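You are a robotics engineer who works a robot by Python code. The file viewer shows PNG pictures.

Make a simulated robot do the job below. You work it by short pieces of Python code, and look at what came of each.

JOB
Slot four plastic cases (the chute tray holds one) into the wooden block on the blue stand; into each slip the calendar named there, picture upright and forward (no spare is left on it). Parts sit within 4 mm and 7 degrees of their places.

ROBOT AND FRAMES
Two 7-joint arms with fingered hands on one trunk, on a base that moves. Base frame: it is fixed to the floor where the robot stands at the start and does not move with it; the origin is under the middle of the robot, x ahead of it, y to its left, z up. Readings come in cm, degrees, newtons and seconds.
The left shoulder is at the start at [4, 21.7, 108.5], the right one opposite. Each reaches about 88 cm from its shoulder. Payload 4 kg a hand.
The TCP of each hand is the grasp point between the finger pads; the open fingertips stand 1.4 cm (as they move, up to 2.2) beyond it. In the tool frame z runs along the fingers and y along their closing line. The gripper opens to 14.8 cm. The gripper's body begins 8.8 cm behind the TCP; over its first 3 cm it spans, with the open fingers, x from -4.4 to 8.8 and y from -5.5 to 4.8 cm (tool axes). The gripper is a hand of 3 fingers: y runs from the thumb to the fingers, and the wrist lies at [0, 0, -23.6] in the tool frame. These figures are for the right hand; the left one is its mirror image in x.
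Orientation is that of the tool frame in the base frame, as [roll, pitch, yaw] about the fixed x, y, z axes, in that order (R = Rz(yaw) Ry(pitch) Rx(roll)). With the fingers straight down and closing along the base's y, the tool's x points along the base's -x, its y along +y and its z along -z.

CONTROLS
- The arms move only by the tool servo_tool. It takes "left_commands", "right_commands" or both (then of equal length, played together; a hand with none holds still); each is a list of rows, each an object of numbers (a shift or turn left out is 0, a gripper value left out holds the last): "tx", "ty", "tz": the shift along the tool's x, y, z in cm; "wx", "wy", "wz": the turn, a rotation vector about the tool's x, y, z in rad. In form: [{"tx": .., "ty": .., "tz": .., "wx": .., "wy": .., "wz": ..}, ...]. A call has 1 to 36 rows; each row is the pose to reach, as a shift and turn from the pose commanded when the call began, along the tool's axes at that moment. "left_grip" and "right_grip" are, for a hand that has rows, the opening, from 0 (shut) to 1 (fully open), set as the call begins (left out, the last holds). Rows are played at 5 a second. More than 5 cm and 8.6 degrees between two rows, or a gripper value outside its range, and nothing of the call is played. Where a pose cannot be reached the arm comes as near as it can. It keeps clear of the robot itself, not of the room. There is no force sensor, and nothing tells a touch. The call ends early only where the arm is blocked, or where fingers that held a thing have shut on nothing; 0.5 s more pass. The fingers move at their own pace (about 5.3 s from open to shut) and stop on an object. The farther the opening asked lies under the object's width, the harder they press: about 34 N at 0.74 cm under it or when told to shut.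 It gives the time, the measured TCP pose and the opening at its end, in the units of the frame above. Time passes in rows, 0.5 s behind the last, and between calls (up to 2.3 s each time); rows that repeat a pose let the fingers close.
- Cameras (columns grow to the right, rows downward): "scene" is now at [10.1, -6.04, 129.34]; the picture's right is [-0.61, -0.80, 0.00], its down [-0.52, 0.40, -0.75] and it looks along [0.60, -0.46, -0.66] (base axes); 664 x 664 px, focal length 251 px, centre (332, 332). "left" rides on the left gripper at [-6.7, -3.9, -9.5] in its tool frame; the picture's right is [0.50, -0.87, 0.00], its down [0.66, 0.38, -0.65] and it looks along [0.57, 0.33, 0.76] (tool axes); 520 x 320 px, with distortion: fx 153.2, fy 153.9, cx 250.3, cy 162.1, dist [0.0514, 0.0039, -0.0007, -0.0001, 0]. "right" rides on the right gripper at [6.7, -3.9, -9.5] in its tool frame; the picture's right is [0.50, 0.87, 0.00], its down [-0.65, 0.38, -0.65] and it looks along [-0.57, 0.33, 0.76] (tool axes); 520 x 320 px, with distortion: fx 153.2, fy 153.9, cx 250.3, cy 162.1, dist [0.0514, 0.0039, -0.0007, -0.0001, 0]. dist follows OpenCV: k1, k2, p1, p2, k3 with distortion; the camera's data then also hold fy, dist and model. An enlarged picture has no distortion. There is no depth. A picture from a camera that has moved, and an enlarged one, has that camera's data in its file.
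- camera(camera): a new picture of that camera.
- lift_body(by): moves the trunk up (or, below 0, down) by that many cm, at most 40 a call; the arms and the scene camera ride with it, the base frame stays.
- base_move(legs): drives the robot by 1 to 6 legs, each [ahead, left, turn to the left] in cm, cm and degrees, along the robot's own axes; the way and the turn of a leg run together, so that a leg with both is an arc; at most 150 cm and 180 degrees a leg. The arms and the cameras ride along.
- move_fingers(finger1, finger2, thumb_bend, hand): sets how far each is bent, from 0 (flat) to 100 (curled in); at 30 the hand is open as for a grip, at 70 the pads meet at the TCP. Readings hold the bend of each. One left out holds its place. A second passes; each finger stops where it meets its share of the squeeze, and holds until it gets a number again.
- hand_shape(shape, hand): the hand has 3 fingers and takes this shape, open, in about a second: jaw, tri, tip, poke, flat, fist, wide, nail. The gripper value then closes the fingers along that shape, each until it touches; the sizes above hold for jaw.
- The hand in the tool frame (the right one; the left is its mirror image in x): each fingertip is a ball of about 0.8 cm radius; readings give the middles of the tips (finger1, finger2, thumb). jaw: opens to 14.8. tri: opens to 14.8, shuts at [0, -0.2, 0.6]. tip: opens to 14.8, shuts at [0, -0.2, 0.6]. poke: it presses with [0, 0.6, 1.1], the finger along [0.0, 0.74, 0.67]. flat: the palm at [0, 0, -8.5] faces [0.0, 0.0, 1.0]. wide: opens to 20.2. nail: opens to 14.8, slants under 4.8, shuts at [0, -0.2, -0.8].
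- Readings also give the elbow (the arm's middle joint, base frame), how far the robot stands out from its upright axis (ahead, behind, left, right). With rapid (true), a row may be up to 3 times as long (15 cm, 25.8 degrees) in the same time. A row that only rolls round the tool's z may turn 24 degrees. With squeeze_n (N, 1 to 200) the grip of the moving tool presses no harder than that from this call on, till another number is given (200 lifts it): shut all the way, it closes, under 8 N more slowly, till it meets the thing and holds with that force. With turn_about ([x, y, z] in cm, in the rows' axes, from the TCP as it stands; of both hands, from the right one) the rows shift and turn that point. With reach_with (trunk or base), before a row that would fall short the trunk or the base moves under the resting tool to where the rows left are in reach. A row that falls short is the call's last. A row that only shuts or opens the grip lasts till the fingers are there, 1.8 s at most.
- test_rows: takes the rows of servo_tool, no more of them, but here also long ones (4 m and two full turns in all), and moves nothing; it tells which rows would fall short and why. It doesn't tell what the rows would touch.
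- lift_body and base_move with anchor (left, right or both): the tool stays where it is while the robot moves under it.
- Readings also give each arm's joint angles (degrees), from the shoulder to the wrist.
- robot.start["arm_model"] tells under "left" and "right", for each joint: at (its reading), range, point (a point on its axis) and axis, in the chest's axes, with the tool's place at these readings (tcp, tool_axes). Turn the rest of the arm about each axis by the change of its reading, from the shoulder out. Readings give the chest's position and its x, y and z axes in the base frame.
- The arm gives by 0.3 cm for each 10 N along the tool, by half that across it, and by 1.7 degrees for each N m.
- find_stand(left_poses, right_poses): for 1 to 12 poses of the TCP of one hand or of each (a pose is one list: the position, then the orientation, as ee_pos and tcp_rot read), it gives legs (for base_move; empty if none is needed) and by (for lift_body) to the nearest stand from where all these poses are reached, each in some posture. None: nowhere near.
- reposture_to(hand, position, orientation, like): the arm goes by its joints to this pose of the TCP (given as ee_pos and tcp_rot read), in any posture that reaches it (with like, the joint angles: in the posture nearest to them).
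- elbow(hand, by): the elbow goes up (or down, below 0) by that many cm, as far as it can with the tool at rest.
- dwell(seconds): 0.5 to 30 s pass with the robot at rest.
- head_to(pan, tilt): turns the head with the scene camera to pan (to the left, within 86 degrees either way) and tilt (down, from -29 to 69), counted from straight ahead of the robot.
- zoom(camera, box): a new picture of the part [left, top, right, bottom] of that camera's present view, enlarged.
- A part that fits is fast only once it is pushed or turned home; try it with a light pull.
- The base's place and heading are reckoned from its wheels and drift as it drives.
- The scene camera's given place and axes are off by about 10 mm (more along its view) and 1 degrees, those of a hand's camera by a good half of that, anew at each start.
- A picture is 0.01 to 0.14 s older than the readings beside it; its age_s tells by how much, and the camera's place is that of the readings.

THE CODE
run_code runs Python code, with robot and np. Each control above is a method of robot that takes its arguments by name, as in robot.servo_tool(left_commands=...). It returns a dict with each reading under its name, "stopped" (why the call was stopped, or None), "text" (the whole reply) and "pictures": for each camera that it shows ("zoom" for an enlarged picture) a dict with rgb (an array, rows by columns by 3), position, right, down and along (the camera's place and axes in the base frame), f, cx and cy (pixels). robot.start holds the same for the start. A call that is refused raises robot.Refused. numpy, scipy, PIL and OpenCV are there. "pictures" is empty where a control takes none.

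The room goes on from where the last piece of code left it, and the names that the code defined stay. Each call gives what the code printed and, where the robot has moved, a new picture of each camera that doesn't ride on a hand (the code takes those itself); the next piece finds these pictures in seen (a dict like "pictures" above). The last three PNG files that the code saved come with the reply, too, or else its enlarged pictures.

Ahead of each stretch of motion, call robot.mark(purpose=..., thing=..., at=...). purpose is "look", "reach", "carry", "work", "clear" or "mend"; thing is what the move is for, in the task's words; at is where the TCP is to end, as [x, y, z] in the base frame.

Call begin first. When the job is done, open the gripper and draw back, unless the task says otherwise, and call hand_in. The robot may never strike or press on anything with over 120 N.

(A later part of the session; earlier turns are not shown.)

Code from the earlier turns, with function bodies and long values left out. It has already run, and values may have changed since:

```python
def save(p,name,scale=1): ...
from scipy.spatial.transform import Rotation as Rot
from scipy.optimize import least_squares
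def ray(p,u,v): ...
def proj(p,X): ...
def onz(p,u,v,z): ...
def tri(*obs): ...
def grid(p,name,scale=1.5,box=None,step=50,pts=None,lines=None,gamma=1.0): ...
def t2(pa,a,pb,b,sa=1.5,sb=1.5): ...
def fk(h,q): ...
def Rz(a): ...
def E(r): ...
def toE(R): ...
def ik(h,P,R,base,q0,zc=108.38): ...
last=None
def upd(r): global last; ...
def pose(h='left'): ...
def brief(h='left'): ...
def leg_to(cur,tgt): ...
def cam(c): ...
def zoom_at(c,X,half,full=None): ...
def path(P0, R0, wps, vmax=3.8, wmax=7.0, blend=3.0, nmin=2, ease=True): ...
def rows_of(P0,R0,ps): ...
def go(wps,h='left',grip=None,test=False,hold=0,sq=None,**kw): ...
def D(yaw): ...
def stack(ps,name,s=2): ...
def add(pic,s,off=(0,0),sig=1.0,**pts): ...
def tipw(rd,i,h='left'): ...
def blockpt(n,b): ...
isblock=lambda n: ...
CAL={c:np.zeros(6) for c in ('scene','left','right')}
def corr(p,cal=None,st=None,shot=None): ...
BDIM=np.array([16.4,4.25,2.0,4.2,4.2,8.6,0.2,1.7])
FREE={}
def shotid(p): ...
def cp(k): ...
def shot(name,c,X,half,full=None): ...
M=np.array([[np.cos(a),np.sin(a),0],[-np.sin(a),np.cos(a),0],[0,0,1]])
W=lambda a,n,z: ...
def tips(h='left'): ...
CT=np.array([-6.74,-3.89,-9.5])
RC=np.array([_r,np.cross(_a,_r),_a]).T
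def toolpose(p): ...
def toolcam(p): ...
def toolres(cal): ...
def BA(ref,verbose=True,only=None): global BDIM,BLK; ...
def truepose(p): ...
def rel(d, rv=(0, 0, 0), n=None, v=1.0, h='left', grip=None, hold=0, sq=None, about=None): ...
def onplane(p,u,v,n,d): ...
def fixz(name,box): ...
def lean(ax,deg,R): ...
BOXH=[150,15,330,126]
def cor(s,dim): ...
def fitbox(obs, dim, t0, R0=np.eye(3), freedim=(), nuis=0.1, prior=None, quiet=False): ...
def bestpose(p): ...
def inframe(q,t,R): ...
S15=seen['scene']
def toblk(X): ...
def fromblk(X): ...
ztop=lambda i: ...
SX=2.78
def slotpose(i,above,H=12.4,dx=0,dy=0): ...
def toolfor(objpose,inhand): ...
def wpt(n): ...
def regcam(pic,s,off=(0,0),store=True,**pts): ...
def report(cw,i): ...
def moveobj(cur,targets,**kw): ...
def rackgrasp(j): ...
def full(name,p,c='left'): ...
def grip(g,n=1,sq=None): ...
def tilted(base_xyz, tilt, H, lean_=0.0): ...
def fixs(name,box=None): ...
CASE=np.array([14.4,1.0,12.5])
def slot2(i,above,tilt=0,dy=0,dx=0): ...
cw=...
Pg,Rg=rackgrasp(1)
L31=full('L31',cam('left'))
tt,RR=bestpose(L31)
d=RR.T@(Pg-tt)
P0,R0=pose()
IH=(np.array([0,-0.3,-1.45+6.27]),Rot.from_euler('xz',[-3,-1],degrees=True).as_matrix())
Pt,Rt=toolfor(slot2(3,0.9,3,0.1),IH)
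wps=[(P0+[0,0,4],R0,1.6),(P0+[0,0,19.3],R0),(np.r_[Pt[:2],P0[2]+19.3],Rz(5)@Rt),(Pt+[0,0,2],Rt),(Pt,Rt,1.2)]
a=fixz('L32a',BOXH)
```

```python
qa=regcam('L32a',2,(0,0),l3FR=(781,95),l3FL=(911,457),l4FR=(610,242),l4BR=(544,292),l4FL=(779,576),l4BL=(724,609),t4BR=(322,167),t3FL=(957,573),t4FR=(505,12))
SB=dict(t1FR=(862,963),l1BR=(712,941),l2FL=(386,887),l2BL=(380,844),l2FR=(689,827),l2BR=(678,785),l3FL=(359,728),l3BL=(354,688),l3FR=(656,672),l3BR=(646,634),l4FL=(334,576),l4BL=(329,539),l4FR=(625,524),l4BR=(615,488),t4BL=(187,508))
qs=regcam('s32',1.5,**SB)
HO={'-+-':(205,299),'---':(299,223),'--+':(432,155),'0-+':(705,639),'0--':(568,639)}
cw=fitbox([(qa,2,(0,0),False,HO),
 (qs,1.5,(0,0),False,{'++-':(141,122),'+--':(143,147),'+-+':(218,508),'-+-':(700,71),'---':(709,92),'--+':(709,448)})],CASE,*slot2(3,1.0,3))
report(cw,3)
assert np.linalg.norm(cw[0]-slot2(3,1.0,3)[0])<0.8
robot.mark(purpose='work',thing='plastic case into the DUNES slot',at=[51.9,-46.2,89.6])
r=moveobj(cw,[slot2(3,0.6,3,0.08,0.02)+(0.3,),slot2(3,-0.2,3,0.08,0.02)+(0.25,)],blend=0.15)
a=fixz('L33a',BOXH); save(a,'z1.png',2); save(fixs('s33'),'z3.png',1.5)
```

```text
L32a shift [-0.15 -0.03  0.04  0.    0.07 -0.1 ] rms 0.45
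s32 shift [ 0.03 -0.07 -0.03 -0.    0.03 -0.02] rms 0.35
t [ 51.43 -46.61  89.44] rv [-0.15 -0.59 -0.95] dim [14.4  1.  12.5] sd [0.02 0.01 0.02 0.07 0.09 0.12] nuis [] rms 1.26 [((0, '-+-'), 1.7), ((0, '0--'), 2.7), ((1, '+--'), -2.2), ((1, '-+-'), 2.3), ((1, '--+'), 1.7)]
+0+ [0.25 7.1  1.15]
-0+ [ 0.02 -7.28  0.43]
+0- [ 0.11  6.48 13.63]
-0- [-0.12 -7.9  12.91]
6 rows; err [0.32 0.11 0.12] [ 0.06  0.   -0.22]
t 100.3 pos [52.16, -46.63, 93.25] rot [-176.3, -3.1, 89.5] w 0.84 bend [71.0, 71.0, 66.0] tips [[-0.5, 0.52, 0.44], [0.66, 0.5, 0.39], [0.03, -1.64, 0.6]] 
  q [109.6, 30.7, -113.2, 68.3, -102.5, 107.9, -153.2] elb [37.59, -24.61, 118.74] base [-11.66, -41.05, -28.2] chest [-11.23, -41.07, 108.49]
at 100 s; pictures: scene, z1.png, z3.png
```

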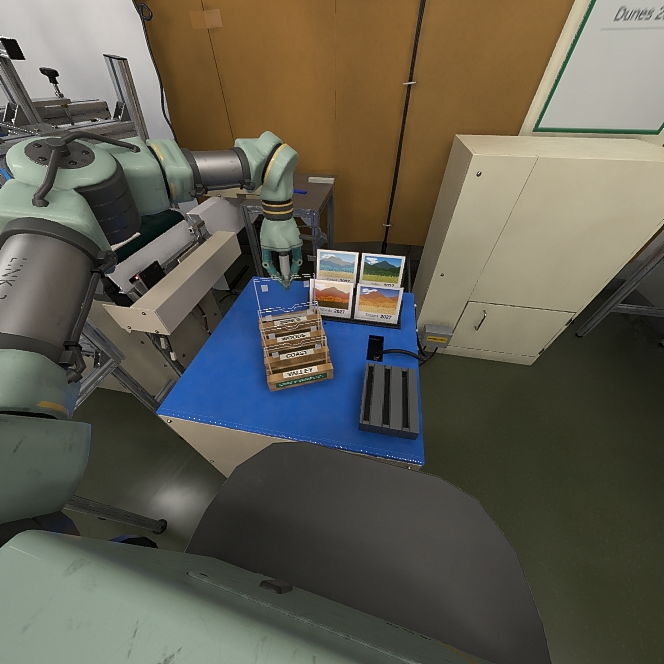

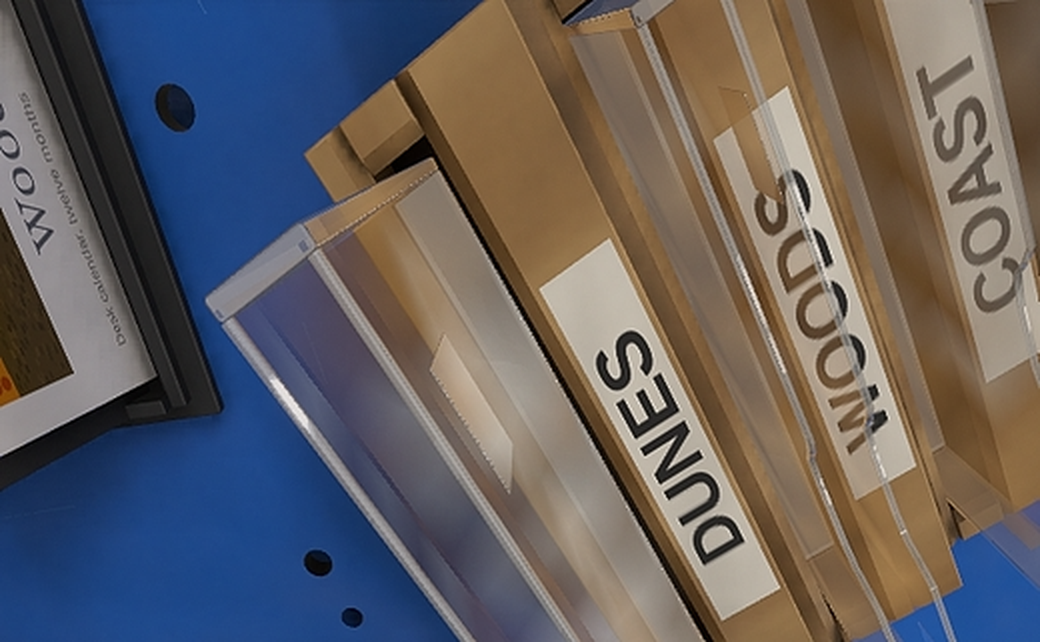

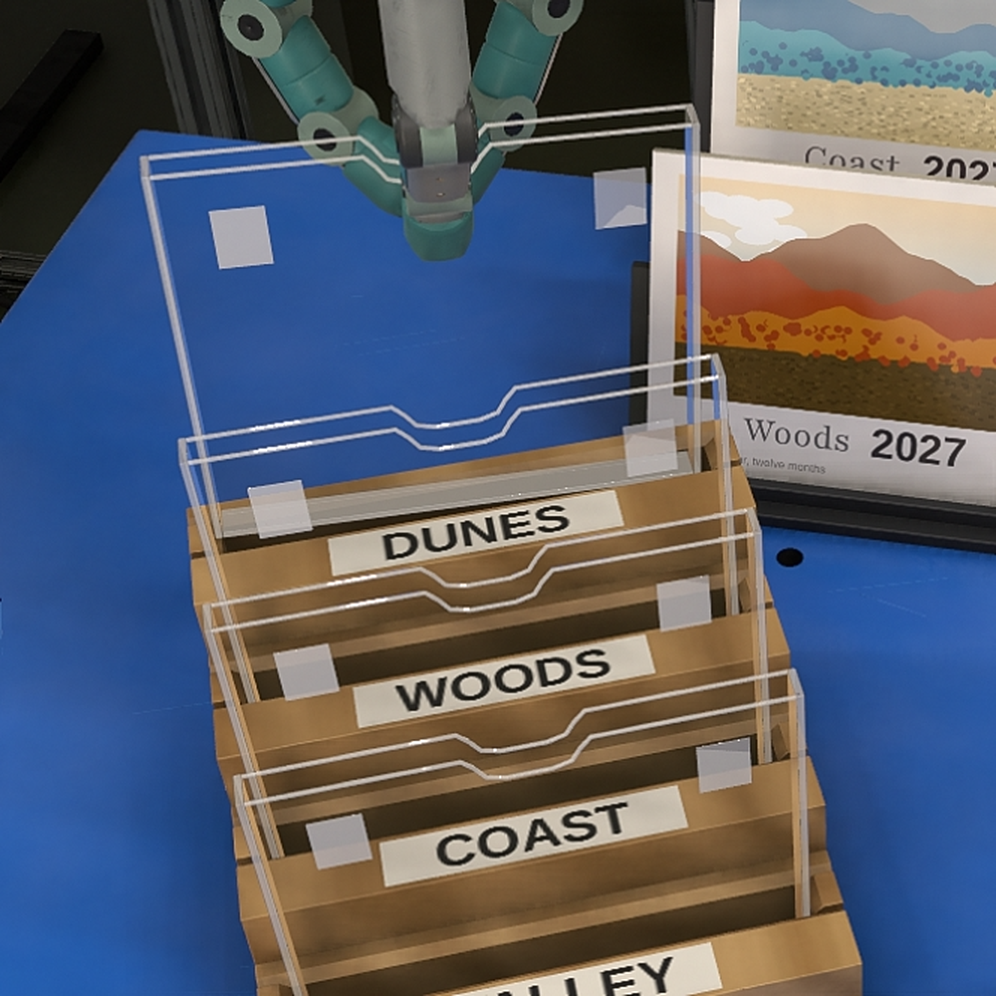

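```python
qa=regcam('L33a',2,(0,0),l3FR=(787,86),l3FL=(917,466),l4FR=(609,237),l4BR=(539,288),l4FL=(781,587),l4BL=(724,621),t4BR=(304,156),t3FL=(963,585))
qs=regcam('s33',1.5,store=False,**SB)
cw=fitbox([(qa,2,(0,0),False,HO),
 (qs,1.5,(0,0),False,{'++-':(139,157),'+--':(141,181),'+-+':(215,540),'-+-':(693,103),'---':(702,124),'--0':(701,468)})],CASE,*slot2(3,-0.2,3))
report(cw,3)
assert np.linalg.norm(cw[0]-slot2(3,-0.2,3)[0])<0.35
r=moveobj(cw,[slot2(3,-0.3,2.8,-0.08,-0.0)+(0.15,),slot2(3,-1.1,2.5,-0.08,-0.0)+(0.25,),slot2(3,-2.4,0)+(0.45,),slot2(3,-3.85,0)+(0.45,)],blend=0.1)
a=fixz('L34a',BOXH); save(a,'z1.png',2); save(fixs('s34'),'z3.png',1.5)
```

```text
L33a shift [-0.01  0.02 -0.05 -0.02  0.05 -0.15] rms 0.54
s33 shift [ 0.04 -0.07 -0.03 -0.01  0.03 -0.02] rms 0.35
t [ 51.45 -46.33  88.39] rv [ 0.07  0.22 -0.34] dim [14.4  1.  12.5] sd [0.02 0.01 0.02 0.07 0.1  0.12] nuis [] rms 1.01 [((0, '0--'), 2.4), ((1, '+--'), -1.8)]
+0+ [0.11 7.4  0.12]
-0+ [ 0.02 -6.98 -0.65]
+0- [ 0.16  6.73 12.6 ]
-0- [ 0.07 -7.65 11.83]
12 rows; err [-0.28  0.06  0.13] [-0.33  0.14  0.15]
t 103.2 pos [51.77, -46.18, 89.82] rot [-176.4, 0.3, 90.0] w 0.84 bend [71.0, 71.0, 66.0] tips [[-0.5, 0.52, 0.44], [0.58, 0.52, 0.33], [0.03, -1.64, 0.6]] 
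  q [105.6, 34.6, -110.4, 73.1, -102.4, 101.4, -148.1] elb [37.87, -22.44, 115.94] base [-11.66, -41.05, -28.2] chest [-11.25, -41.06, 108.49]
at 103 s; pictures: scene, z1.png, z3.png
```

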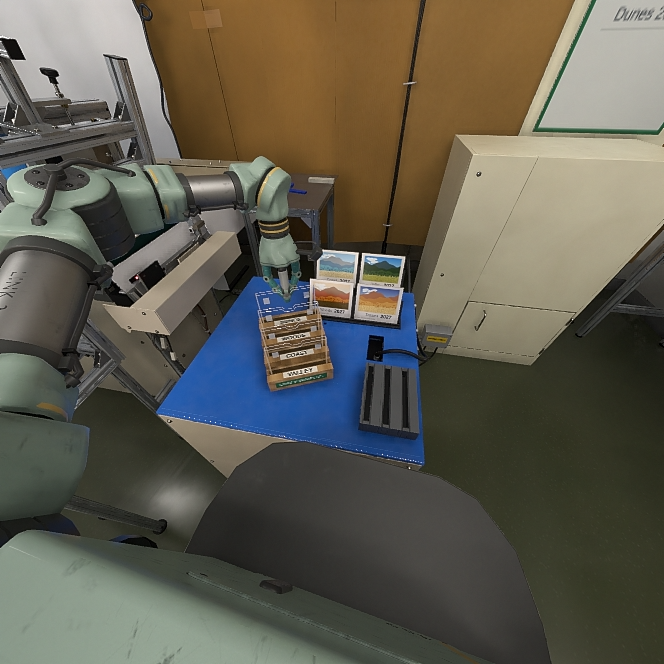

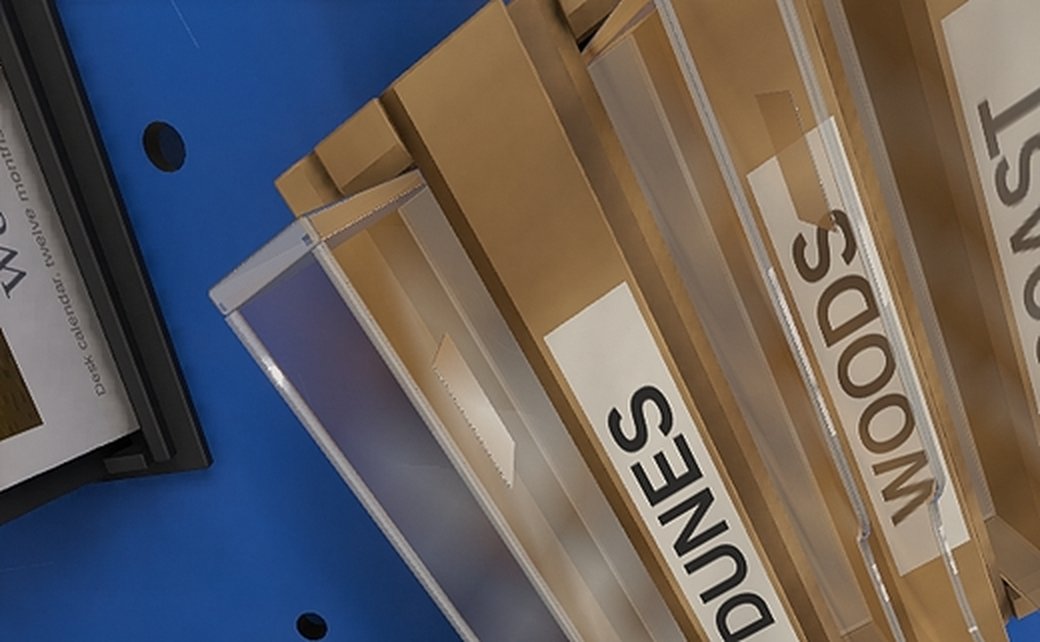

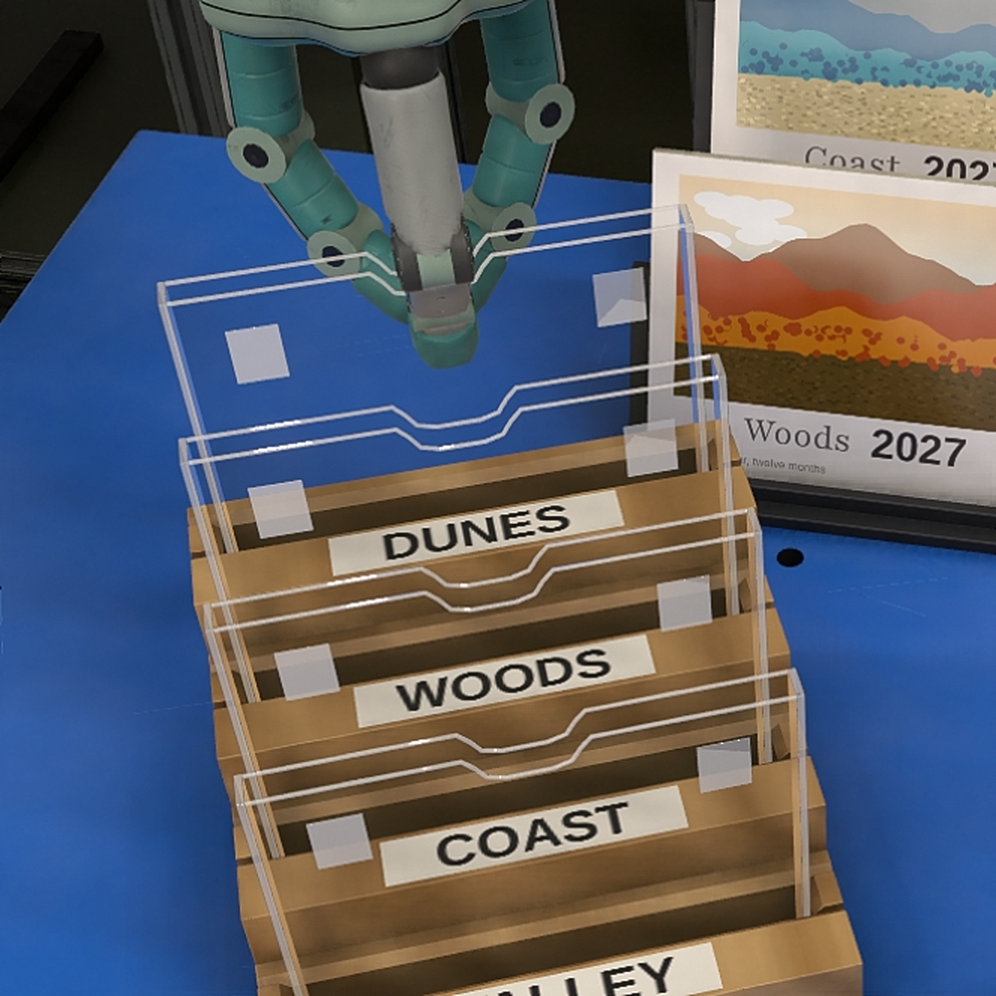

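```python
P0,R0=pose()
robot.mark(purpose='clear',thing='plastic case in the DUNES slot',at=[38,-42,102])
grip(0.235)
P0,R0=pose()
r=go([(P0+[0,0,3],R0,1.6),(P0+[0,0,7],R0),(np.array([38,-42,102.]),D(115))],blend=2.5)
save(fixs('s35',[240,277,350,387]),'z3.png',1.5)
AMv=lambda a_,m_: W(a_,-m_,0)[:2]
cur=last['robot x, y, heading']; pts=[list(AMv(5.8,57))+[-24.5],list(AMv(38.5,89.7))+[65.5],list(AMv(60,89.7))+[95]]
legs=[]
for p_ in pts: legs.append(leg_to(cur,p_)); cur=p_
print(pts,legs)
q=np.array(last['right_joint angles']); base=pts[-1]
Rcal=lean(M[1],21,D(65.5)); print(M@Rcal[:,2])
Ps=Rz(base[2])@[4.7,-49.9,105]+[base[0],base[1],0]
for Pp,Rp in path(Ps,D(180+base[2]),[([57.5,-74.7,87],Rcal)])[::3]: q,e,pp=ik('right',Pp,Rp,base,q)
print(q,e,pp[3])
for Pp,Rp in (([56,-74,83],Rcal),([51.6,-46.2,106],D(90)),([39,-46.2,85],D(90)),([72.5,-65.3,87],Rcal)):
    q,e,pp=ik('right',Pp,Rp,base,q); print(q,round(e,2),pp[3])
```

```text
t 104.4 pos [51.81, -46.18, 89.79] rot [-176.4, 0.3, 90.1] w 3.55 bend [61.0, 61.0, 60.0] tips [[-2.22, 1.35, 0.53], [2.14, 1.19, 0.66], [0.01, -2.67, 0.65]] 
  q [105.6, 34.5, -110.5, 72.9, -102.4, 101.4, -148.2] elb [38.16, -22.1, 116.25] base [-11.67, -41.05, -28.2] chest [-11.25, -41.06, 108.49]
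10 rows; err [ 0.08 -0.06 -0.23] [-0.1  -0.27  0.1 ]
t 106.8 pos [38.08, -42.06, 101.77] rot [179.8, 0.2, 115.1] w 3.43 bend [60.0, 61.0, 60.0] tips [[-2.24, 1.21, 0.58], [2.23, 1.21, 0.65], [0.0, -2.44, 0.59]] 
  q [122.3, 45.2, -102.6, 107.8, -103.6, 114.3, -103.4] elb [34.47, -14.38, 122.66] base [-11.66, -41.05, -28.2] chest [-11.31, -41.2, 108.41]
[[np.float64(-18.359739460321673), np.float64(-54.27301324736915), -24.5], [np.float64(-2.16447493751773), np.float64(-97.58921583989112), 65.5], [np.float64(17.39969238632795), np.float64(-106.50512055700027), 95]] [[-0.13457735803714313, -14.825412462928275, 3.6999999999999997], [-1.0204655155872466e-14, -51.365039886193124, 90.0], [-5.534875390387018, -21.022929346745222, 29.500000000000004]]
[-0.36  0.   -0.93]
[ 150.87   27.84  129.59  126.59   38.08   40.27 -172.  ] 0.00034872663743761977 [ 55.64 -82.25 134.94]
[ 148.28   34.2   136.92  127.68   45.12   29.08 -172.  ] 0.0 [ 58.73 -81.69 132.17]
[ 128.98    1.33  135.45   55.38    1.14  101.28 -152.8 ] 0.01 [ 38.44 -70.86 129.9 ]
[ 115.    -15.11  141.67   76.71   31.19   68.24 -141.81] 0.0 [ 27.5  -68.07 121.6 ]
[ 131.71   35.9   127.73   82.12   22.62   75.38 -168.85] 0.0 [ 59.4  -76.46 126.02]
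at 107 s; pictures: scene, z3.png
```

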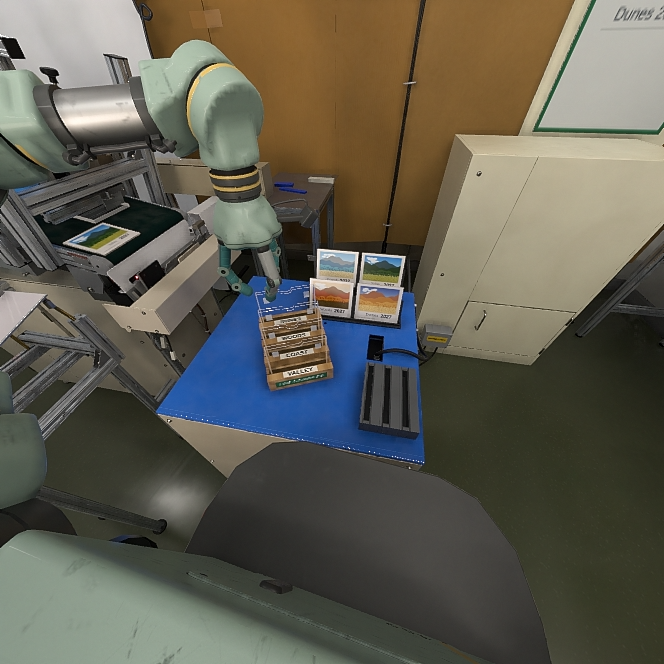

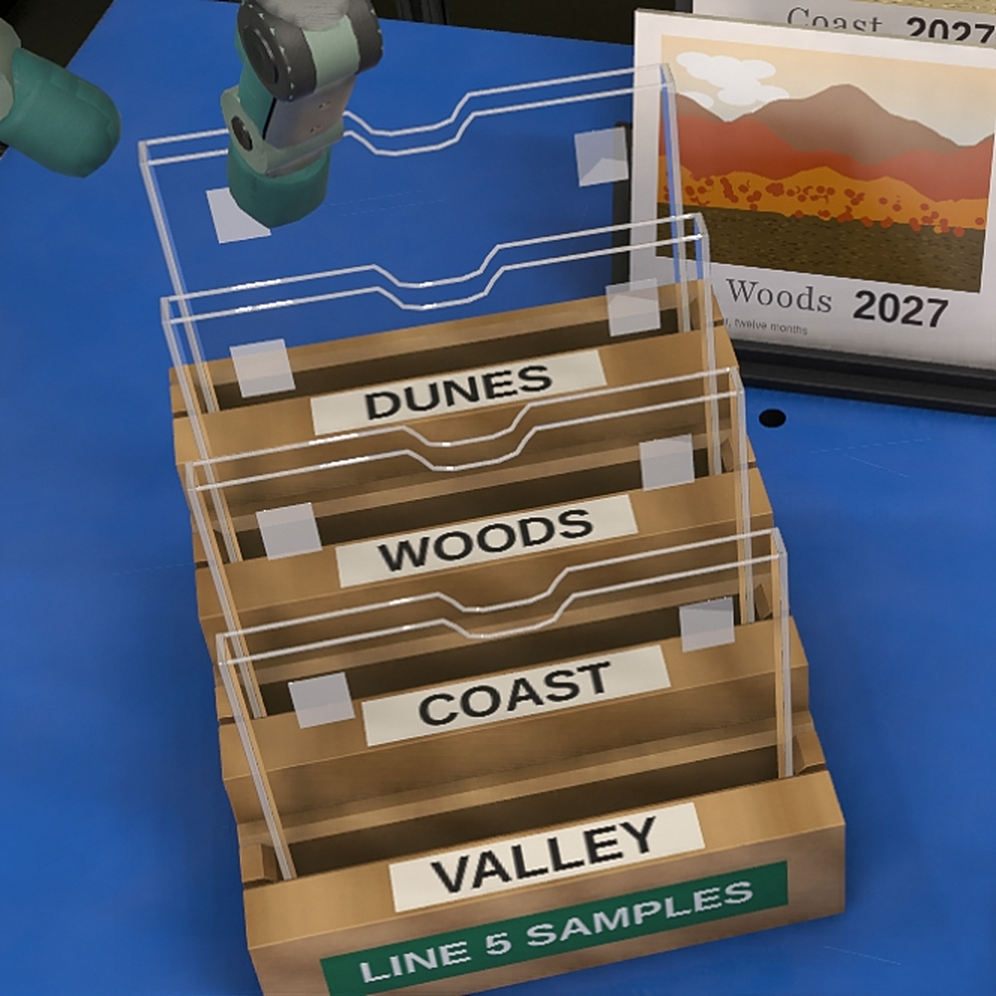

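```python
def ik3(h,Pp,R,base,q0,q3,zc=108.38):
    Rb=Rz(base[2]); c=np.array([base[0],base[1],zc])+Rb@[0.47,0.3,0]; Pl=Rb.T@(np.array(Pp)-c); Rl=Rb.T@R; q0=np.array(q0,float)
    def f(q):
        p,r_,_=fk(h,q); return np.r_[p-Pl,20*Rot.from_matrix(r_@Rl.T).as_rotvec(),q[2]-q3,0.0005*(q-q0)]
    s=least_squares(f,q0); return s.x,np.linalg.norm(s.fun[:6]),fk(h,s.x)[2]@Rb.T+c
for Pp,Rp in (([56,-74,83],Rcal),([72.5,-65.3,87],Rcal),([51.6,-46.2,106],D(90)),([39,-46.2,85],D(90))):
    for q3 in (70,90,110):
        q,e,pp=ik3('right',Pp,Rp,base,[110,40,q3,100,20,90,-120],q3); print(Pp,q.round(),round(e,2),pp[3].round())
```

```text
[56, -74, 83] [  70.   -8.   72.  131.    5.  180. -270.] 5.7 [ 33. -66.  97.]
[56, -74, 83] [  80.    2.   90.  128.   23.  160. -261.] 0.0 [ 39. -64. 102.]
[56, -74, 83] [ 106.    6.  110.  128.   55.  101. -222.] 0.0 [ 42. -65. 117.]
[72.5, -65.3, 87] [  76.   19.   72.   85.   20.  180. -248.] 4.24 [ 50. -67. 101.]
[72.5, -65.3, 87] [  91.   23.   90.   82.   39.  143. -221.] 0.0 [ 52. -67. 109.]
[72.5, -65.3, 87] [ 112.   27.  110.   82.   39.  102. -193.] 0.0 [ 54. -70. 120.]
[51.6, -46.2, 106] [ 103.   -5.   70.   55.   26.  153. -203.] 0.0 [ 35. -65. 118.]
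[51.6, -46.2, 106] [ 111.   -6.   90.   55.   26.  131. -184.] 0.0 [ 34. -67. 122.]
[51.6, -46.2, 106] [ 120.   -5.  110.   55.   18.  115. -170.] 0.0 [ 35. -68. 126.]
[39, -46.2, 85] [  79.  -25.   70.   77.   57.  129. -180.] 0.0 [ 22. -68. 103.]
[39, -46.2, 85] [  90.  -27.   90.   77.   55.  110. -170.] 0.0 [ 21. -68. 109.]
[39, -46.2, 85] [ 101.  -25.  110.   77.   49.   93. -161.] 0.0 [ 22. -68. 114.]
at 107 s; pictures: none, as the robot has not moved
```

```python
for Pp,Rp in (([61,-76.3,101],Rcal),([56,-74,83],Rcal),([72.5,-65.3,87],Rcal),([51.6,-46.2,106],D(90)),([39,-46.2,85],D(90))):
    for q3 in (-95,-110):
        q,e,pp=ik3('right',Pp,Rp,base,[110,60,q3,100,-110,95,-90],q3); print(Pp,q.round(),round(e,2),pp[3].round())
qT,e,pp=ik3('right',[61,-76.3,101],Rcal,base,[110,60,-105,100,-110,95,-90],-105)
q0=np.array(last['right_joint angles'])
for s in np.linspace(0,1,9):
    p_,R_,pp=fk('right',q0+(qT-q0)*s); print(round(s,2),'tcp',p_.round(),'elbow',pp[3].round(),'wrist',pp[5].round())
print(qT)
```

```text
[61, -76.3, 101] [ 135.  102.  -95.  116. -123.  147.  -93.] 0.0 [  75. -100.  105.]
[61, -76.3, 101] [ 154.  103. -110.  116. -135.  159. -102.] 0.0 [ 74. -99. 103.]
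[56, -74, 83] [  86.  103.  -95.  128. -103.   78.  -62.] 0.0 [  75. -103.  109.]
[56, -74, 83] [ 106.  104. -110.  128. -108.   86.  -63.] 0.0 [  75. -103.  106.]
[72.5, -65.3, 87] [  96.   93.  -95.   82. -102.  102. -103.] 0.0 [ 74. -96. 108.]
[72.5, -65.3, 87] [ 112.   93. -110.   82. -104.  103. -104.] 0.0 [ 74. -96. 108.]
[51.6, -46.2, 106] [ 114.   41.  -95.   55. -135.  140. -124.] 0.0 [ 58. -72. 120.]
[51.6, -46.2, 106] [ 120.   40. -110.   55. -118.  129. -118.] 0.0 [ 57. -73. 122.]
[39, -46.2, 85] [  93.   38.  -95.   77. -120.  106.  -80.] 0.0 [ 56. -69. 110.]
[39, -46.2, 85] [ 101.   37. -110.   77. -107.   95.  -76.] 0.0 [ 55. -69. 113.]
0.0 tcp [  4. -50.  -3.] elbow [ 30. -40.  18.] wrist [  4. -50.  20.]
0.12 tcp [ -3. -43.   2.] elbow [ 26. -44.  18.] wrist [ -1. -46.  25.]
0.25 tcp [ -5. -35.   7.] elbow [ 22. -48.  18.] wrist [ -3. -42.  29.]
0.38 tcp [ -2. -28.  11.] elbow [ 18. -51.  16.] wrist [ -2. -39.  32.]
0.5 tcp [  5. -26.  14.] elbow [ 14. -54.  14.] wrist [  2. -38.  34.]
0.62 tcp [ 13. -28.  14.] elbow [ 10. -56.  11.] wrist [  7. -40.  33.]
0.75 tcp [ 21. -34.  10.] elbow [  7. -57.   6.] wrist [ 13. -44.  30.]
0.88 tcp [ 25. -41.   3.] elbow [  4. -58.   1.] wrist [ 18. -49.  24.]
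1.0 tcp [ 26. -46.  -7.] elbow [  2. -58.  -4.] wrist [ 22. -54.  15.]
[ 147.53  102.33 -105.    116.33 -130.15  154.26  -97.83]
at 107 s; pictures: none, as the robot has not moved
```

```python
S15['cam']='scene'; print([M@onz(corr(S15),u,v,0) for u,v in ((440,354),(533,364),(578,336))])
robot.mark(purpose='reach',thing='Dunes calendar',at=[58.5,-75.3,97])
r=upd(robot.base_move(legs=[[round(x,2) for x in l] for l in legs])); STAND=3; brief('right')
if not r.get('stopped'):
    r=upd(robot.lift_body(by=9))
    r=upd(robot.head_to(pan=-35,tilt=42)); print(r['text'])
```

```text
[array([132.58, -91.55,   0.  ]), array([ 134.52, -148.21,    0.  ]), array([ 166.04, -187.76,    0.  ])]
t 114.0 pos [67.6, -95.19, 104.94] rot [179.9, -0.1, -83.1] w 14.77 bend [30.0, 30.0, 30.0] tips [[7.03, 4.1, 0.56], [-7.11, 4.01, 0.62], [0.0, -8.14, 0.61]] 
  q [120.8, 26.6, 50.5, 126.8, 17.7, 111.4, -109.7] elb [54.26, -71.1, 126.49] base [18.15, -105.74, 96.6] chest [18.32, -105.52, 108.33]
t: 117.4
left_ee_pos: [-9.67, -64.74, 111.02]
left_tcp_rot: [179.8, 0.1, -119.7]
left_grip_width: 3.43
left_shape: jaw
left_bend: [60.0, 61.0, 60.0]
left_fingertips: [[-2.24, 1.21, 0.58], [2.23, 1.21, 0.65], [0.0, -2.44, 0.59]]
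left_joint angles: [122.2, 45.2, -102.4, 107.8, -103.6, 114.5, -103.5]
left_elbow: [-30.44, -83.68, 131.64]
right_ee_pos: [67.55, -95.12, 113.82]
right_tcp_rot: [180.0, -0.1, -83.1]
right_grip_width: 14.77
right_shape: jaw
right_bend: [30.0, 30.0, 30.0]
right_fingertips: [[7.03, 4.1, 0.56], [-7.11, 4.01, 0.62], [0.0, -8.14, 0.61]]
right_joint angles: [120.7, 26.6, 50.5, 126.9, 17.7, 111.4, -109.9]
right_elbow: [54.17, -71.34, 135.01]
trunk travel left (down, up): [-34.4, 16.2]
robot x, y, heading: [18.15, -105.74, 96.6]
stands out: [50.8, 27.6, 52.5, 59.4]
chest position: [18.14, -105.52, 117.27]
chest axes: [[-0.1203, 0.9927, -0.0034], [-0.9927, -0.1203, 0.0005], [0.0, 0.0035, 1.0]]
head pan, tilt: [-35.0, 41.9]
at 117 s; pictures: scene
```

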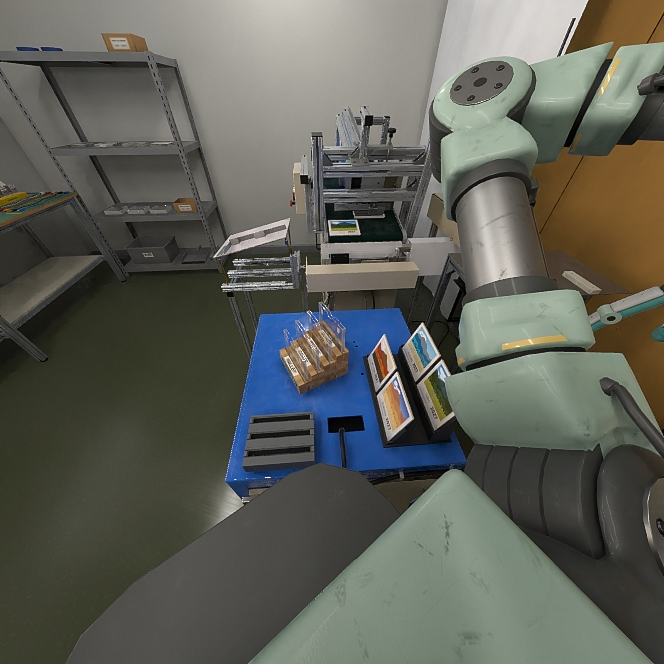

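```python
S36=full('S36',seen['scene'],'scene')
save(shot('block36','scene',[44.5,-46.2,81],55,S36),'z1.png',1.5)
save(shot('cal36','scene',[63,-69,80],68,S36),'z2.png',1.5)
R36=full('R36',cam('right'),'right')
a=shot('Rcal36','right',[63,-70,83],80,R36); stack([R36,a],'z3.png')
```

```text
at 117 s; pictures: z1.png, z2.png, z3.png
```

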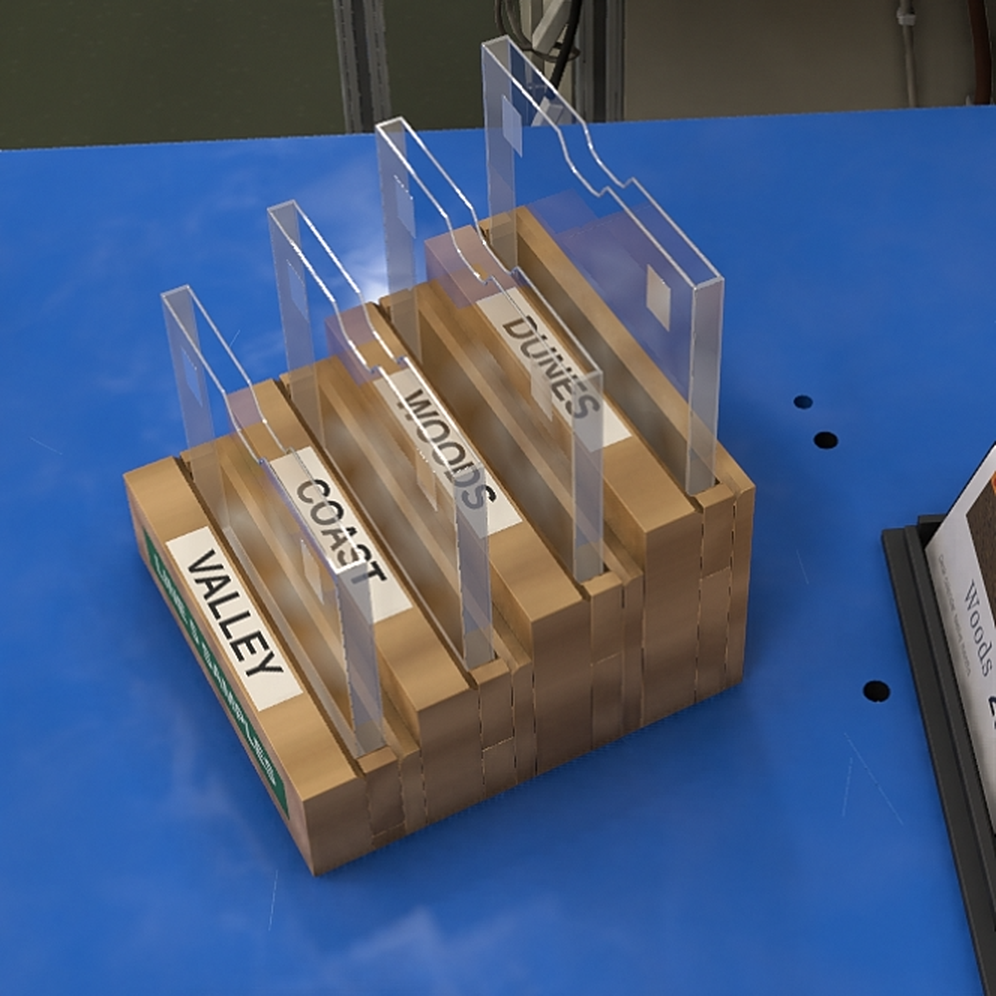

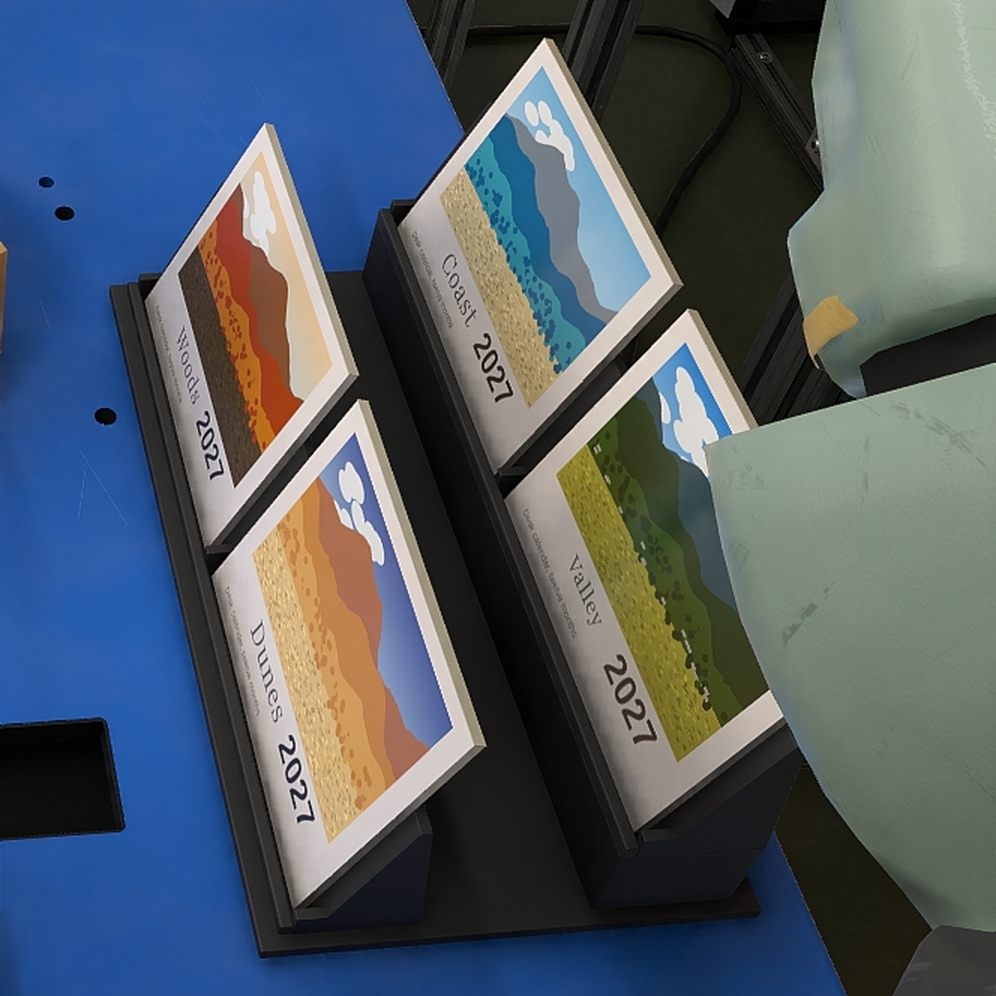

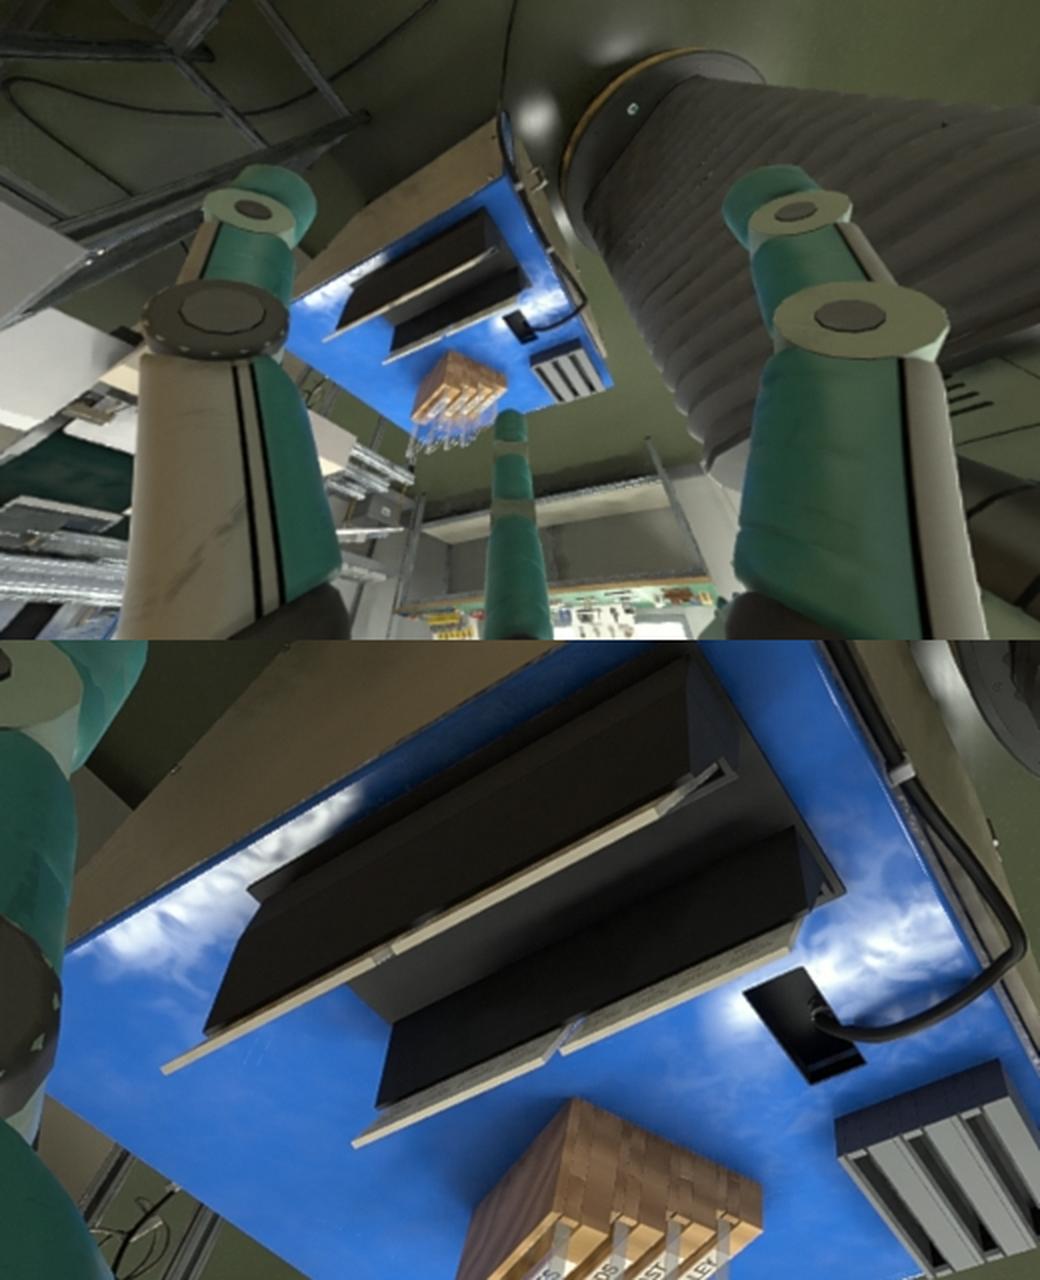

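```python
add('block36',1.5,botFR=(316,877),t1FR=(301,799),t1FL=(122,474),t2FR=(416,711),t3FR=(531,622),t4FR=(647,532),t4BR=(755,485),l1FL=(167,542),l1BL=(208,526),l1FR=(259,712),l1BR=(303,692),l2BR=(412,607),l3BR=(523,521),l4BR=(633,434),
    k1FL=(161,294),k1BL=(188,285),k2FL=(267,209),k2BL=(294,200),k3FL=(374,125),k3BL=(402,116),k4FL=(481,44),k4BL=(507,35),k1FR=(335,573),k1BR=(366,561),k2FR=(452,476),k2BR=(483,465),k3FR=(572,379),k3BR=(602,369),k4FR=(694,288),k4BR=(724,278),hole1=(803,402),hole2=(826,440),hole3=(876,691))
add('s35',1.5,k4BL=(138,142),k4FL=(140,167),k4BR=(667,63),k4FR=(676,84),k3BL=(160,298),k3FL=(163,325),k3BR=(699,212),k3FR=(709,235),k2BL=(185,464),k2FL=(188,493),k2BR=(736,367),k2FR=(746,392),k1BL=(216,635),k1FL=(220,666),k1BR=(778,528),k1FR=(788,555),
    t1FL=(250,950),t1FR=(845,822),botFR=(845,912),l1FL=(396,914),l1BL=(389,866),l1FR=(706,848),l1BR=(695,802),l2FL=(369,747),l2BL=(362,704),l2FR=(672,687),l2BR=(661,645),l3FL=(342,588),l3BL=(337,548),l3FR=(639,532),l3BR=(629,494),l4FL=(317,436),l4BL=(311,399),l4FR=(608,384),l4BR=(598,348),hole3=(772,418))
add('block2',1.5,hole1=(100,233)); add('block15',1.5,hole3=(744,257)); add('L32a',2,hole3=(197,121),hole2=(334,557),hole1=(367,610))
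add('cal36',1.5,hole1=(46,182),hole2=(64,213),hole3=(105,416),DpTL=(356,432),DpTR=(431,749),DpBL=(252,554),DpBR=(331,843),WpTL=(262,150),WpTR=(329,369),WpBL=(178,272),WpBR=(235,490),CpTL=(541,66),CpTR=(651,278),CpBL=(439,196),CpBR=(531,408),VpTL=(686,340),VpBL=(555,473),VpBR=(678,762),
    DcTL=(358,399),DcTR=(473,746),DbTR=(487,746),DbTL=(368,401),DcBR=(294,908),WcTL=(266,123),WcTR=(349,375),WbTR=(359,375),CcTL=(545,38),CcTR=(674,286),CbTR=(683,287),VcTL=(689,308))
add('Rcal36',2,(0,640),CcTL=(165,1075),CcTR=(373,965),CbTR=(370,955),VcTL=(396,953),VcTR=(661,817),WcTL=(356,1148),WcTR=(547,1062),DcTL=(564,1056),DbTL=(560,1047),DcTR=(793,947),DbTR=(790,936),botFR=(763,1185),t4BR=(553,1211))
CTS={'left':CT,'right':CT*[-1,1,1]}; _r=np.array([0.5,0.8660,0]); _a=np.array([-0.5667,0.3272,0.7562]); _a/=np.linalg.norm(_a)
RCS={'left':RC,'right':np.array([_r,np.cross(_a,_r),_a]).T}
def toolpose(p):
    h=p.get('cam','right'); R=np.array([p['right'],p['down'],p['along']]).T@RCS[h].T; U,_,Vt=np.linalg.svd(R); R=U@Vt
    return p['position']-R@CTS[h],R
def toolcam(p,cal=None):
    h=p['cam']; q=dict(p); q.update(position=CTS[h],right=RCS[h][:,0],down=RCS[h][:,1],along=RCS[h][:,2]); return corr(q,cal)
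def bestpose(p):
    h=p['cam']; t,R=toolpose(p); rd=p['read']; return (t+np.array(rd[h+'_ee_pos']))/2, Rot.from_matrix([R,E(rd[h+'_tcp_rot'])]).mean().as_matrix()
def toolresR(cal):
    q=toolcam(R36,cal); out=list((proj(q,[-7.09,4.09,.6])[0]-[511/2,425/2])/[0.5,2])
    Hm=np.eye(3)-2*np.outer(RCS['right'][:,0],RCS['right'][:,0]); o1,d1=ray(q,795/2,211/2); o2,d2=ray(q,253/2,210/2); o1,d1=Hm@o1,Hm@d1
    X1=o1+d1*(0.9-o1[0])/d1[0]; X2=o2+d2*(0.9-o2[0])/d2[0]; return np.r_[out,(X1-X2)[1:]/0.1]
print(toolresR(CAL['right']))
_ls=least_squares
def least_squares(f,x0,**k):
    if f.__name__=='res': return _ls(lambda x: np.r_[f(x),toolresR(x[12:18])],x0,**k)
    return _ls(f,x0,**k)
skip=('L4','L16a','L17a','L18a','L19a','L20a','L21a','L25a','L29a','L33a','s16','s17')
ONLY=lambda k,n: not(k in skip or n in('calNR','calFL'))
import io,contextlib
buf=io.StringIO()
with contextlib.redirect_stdout(buf): BA(3,False,only=ONLY)
print('\n'.join(l for l in buf.getvalue().split('\n') if ' rms ' not in l or '36' in l.split()[0] or '(' in l)); print(toolresR(CAL['right']))
for n in sorted(FREE):
    if n[0] in 'CVWD': print(n,FREE[n])
    if n[0]=='k': print(n,toblk(FREE[n])-[SX+(int(n[1])-1)*BDIM[1],0,BDIM[3]+(int(n[1])-1)*BDIM[2]])
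```

```text
[-7.28 -1.6  -2.97 -5.12]
scene [ 0.46 -0.16  0.56 -1.02 -0.1   0.06] +- [0.09 0.1  0.1  0.08 0.07 0.06]
left [-0.3   0.24 -0.1   0.07 -0.81  0.19] +- [0.04 0.07 0.06 0.12 0.09 0.08]
right [-0.09  0.02  0.26  0.18 -0.35 -0.09] +- [0.12 0.13 0.15 0.09 0.08 0.08]
BLK [ 35.83 -46.18  72.16   0.12] [0.25 0.27 0.08 0.29] BDIM [16.3   4.2   1.99  4.39  4.13  8.49  0.15  1.74]
stand 0 [-0.02  0.08 -0.06]
stand 1 [0.14 0.22 0.11]
stand 2 [-0.08  0.04  0.07]
L22a rms 6.55 [('r3FL', 3.5), ('r3FR', 7.2), ('r2FL', 7.1), ('r2FR', 7.5)] [-0.11  0.1   0.02  0.02  0.03  0.  ]
L32a rms 10.70 [('hole3', 24.6), ('hole2', 19.3), ('hole1', 19.8)] [-0.22 -0.07  0.01 -0.02  0.11 -0.08]
Rblock15 rms 0.94 [('t1FL', 2.7)] [-0.09  0.07  0.01  0.05  0.02  0.03]
Rblock2 rms 1.13 [('botFL', 1.9), ('t2FL', 2.3), ('t3FL', 2.5)] [ 0.06 -0.02 -0.05  0.01 -0.05 -0.02]
Rcal36 rms 10.75 [('CcTL', 15.3), ('CcTR', 15.2), ('CbTR', 4.0), ('VcTL', 15.0), ('VcTR', 17.8), ('WcTL', 10.3), ('WcTR', 9.2), ('DcTL', 10.8), ('DbTL', 4.1), ('DcTR', 8.3), ('DbTR', 6.2), ('botFR', 3.5), ('t4BR', 5.8)] [ 0.08 -0.03 -0.04 -0.04 -0.06 -0.07]
Rrack2 rms 1.03 [('r3NL', 2.1)] [ 0.06 -0.02 -0.05  0.01 -0.05 -0.02]
block0 rms 1.17 [('botFL', 2.2), ('t2FR', 1.9), ('t4BR', 2.0), ('l1BL', 1.8)] [-0.05  0.05  0.01  0.03  0.01 -0.08]
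block15 rms 1.06 [('hole3', 3.9)] [ 0.11 -0.11 -0.02  0.03  0.01  0.08]
block2 rms 3.06 [('t4BR', 2.2), ('hole1', 14.0)] [ 0.    0.08 -0.05  0.05 -0.06  0.03]
block36 rms 22.37 [('botFR', 16.1), ('t1FR', 19.5), ('t1FL', 19.2), ('t2FR', 20.0), ('t3FR', 20.4), ('t4FR', 20.2), ('t4BR', 21.3), ('l1FL', 17.7), ('l1BL', 18.1), ('l1FR', 18.5), ('l1BR', 18.6), ('l2BR', 20.0), ('l3BR', 20.1), ('l4BR', 20.8), ('k1FL', 25.1), ('k1BL', 25.2), ('k2FL', 25.2), ('k2BL', 25.3), ('k3FL', 25.2), ('k3BL', 25.3), ('k4FL', 25.3), ('k4BL', 25.4), ('k1FR', 25.6), ('k1BR', 25.6), ('k2FR', 25.9), ('k2BR', 26.0), ('k3FR', 26.1), ('k3BR', 26.2), ('k4FR', 26.5), ('k4BR', 26.6), ('hole1', 13.5), ('hole2', 17.9), ('hole3', 15.1)] [ 0.15 -0.44  0.1  -0.34 -0.19 -0.42]
cal15 rms 2.57 [('DcTR', 12.4)] [ 0.11 -0.11 -0.02  0.03  0.01  0.08]
cal36 rms 21.01 [('hole1', 10.6), ('hole2', 14.2), ('hole3', 12.1), ('DpTL', 20.2), ('DpTR', 32.8), ('DpBL', 18.3), ('DpBR', 16.1), ('WpTL', 20.4), ('WpTR', 23.3), ('WpBL', 18.1), ('WpBR', 17.0), ('CpTL', 24.7), ('CpTR', 25.6), ('CpBL', 19.5), ('CpBR', 19.9), ('VpTL', 26.3), ('VpBL', 23.3), ('VpBR', 21.8), ('DcTL', 21.9), ('DcTR', 8.5), ('DbTR', 20.6), ('DbTL', 21.6), ('WcTL', 19.1), ('WcTR', 20.2), ('CcTL', 23.0), ('CcTR', 23.2), ('CbTR', 24.9), ('VcTL', 24.5)] [ 0.15 -0.44  0.1  -0.34 -0.19 -0.42]
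chute4 rms 2.04 [('plk', 2.5), ('tip4_0', 3.6), ('tip4_1', 2.5), ('tip4_2', 6.1)] [ 0.02  0.04  0.02 -0.   -0.04  0.07]
hand3 rms 2.97 [('tip3_0', 3.5), ('tip3_1', 2.2), ('tip3_2', 3.1)] [ 0.07  0.05 -0.01  0.06 -0.03  0.02]
rack0 rms 1.91 [('r1FL', 1.9)] [-0.05  0.05  0.01  0.03  0.01 -0.08]
rack2 rms 1.58 [('r1FR', 2.0), ('r2NL', 2.1), ('r3FL', 2.2), ('r3FR', 3.4)] [ 0.    0.08 -0.05  0.05 -0.06  0.03]
s35 rms 1.46 [('k2BL', 2.2), ('k2FL', 1.8), ('k1BL', 3.3), ('k1FL', 2.8), ('hole3', 4.4)] [ 0.03 -0.03 -0.06 -0.02 -0.04  0.02]
tool [-1.01 -0.31 -0.9  -0.64  0.85  1.09]

[-7.13 -1.3  -2.88 -5.37]
CbTR [ 69.42 -69.35  87.19]
CcTL [ 75.49 -59.19  87.73]
CcTR [ 69.83 -71.5   87.77]
CpBL [ 72.29 -58.76  79.66]
CpBR [ 67.52 -69.4   79.69]
CpTL [ 74.93 -59.97  87.14]
CpTR [ 70.12 -70.58  87.11]
DbTL [ 58.52 -66.09  83.26]
DbTR [ 53.22 -78.83  83.07]
DcTL [ 59.17 -68.01  83.79]
DcTR [ 52.71 -79.24  84.34]
DpBL [ 56.04 -67.61  75.69]
DpBR [ 51.11 -78.18  75.77]
DpTL [ 58.57 -68.72  83.21]
DpTR [ 53.69 -79.36  83.2 ]
VcTL [ 69.35 -72.63  87.76]
VcTR [ 63.7  -84.99  87.77]
VpBL [ 66.26 -72.27  79.59]
VpBR [ 61.33 -82.83  79.65]
VpTL [ 68.79 -73.41  87.13]
VpTR [ 63.95 -84.02  87.14]
WcTL [ 65.29 -54.53  83.79]
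WcTR [ 59.66 -66.85  83.81]
WpBL [ 62.19 -54.16  75.66]
WpBR [ 57.3  -64.77  75.66]
WpTL [ 64.72 -55.31  83.16]
WpTR [ 59.92 -65.92  83.13]
k1BL [-1.57  6.75 10.89]
k1BR [-1.22 -6.89 10.66]
k1FL [-2.52  6.73 10.88]
k1FR [-2.2  -6.92 10.69]
k2BL [-1.8   6.88 10.82]
k2BR [-1.51 -6.77 10.62]
k2FL [-2.76  6.87 10.79]
k2FR [-2.52 -6.8  10.68]
k3BL [-1.99  6.88 10.77]
k3BR [-1.78 -6.72 10.6 ]
k3FL [-3.01  6.87 10.77]
k3FR [-2.8  -6.76 10.65]
k4BL [-2.3   6.84 10.71]
k4BR [-1.98 -6.79 10.49]
k4FL [-3.25  6.85 10.64]
k4FR [-3.01 -6.82 10.55]
at 117 s; pictures: none, as the robot has not moved
```

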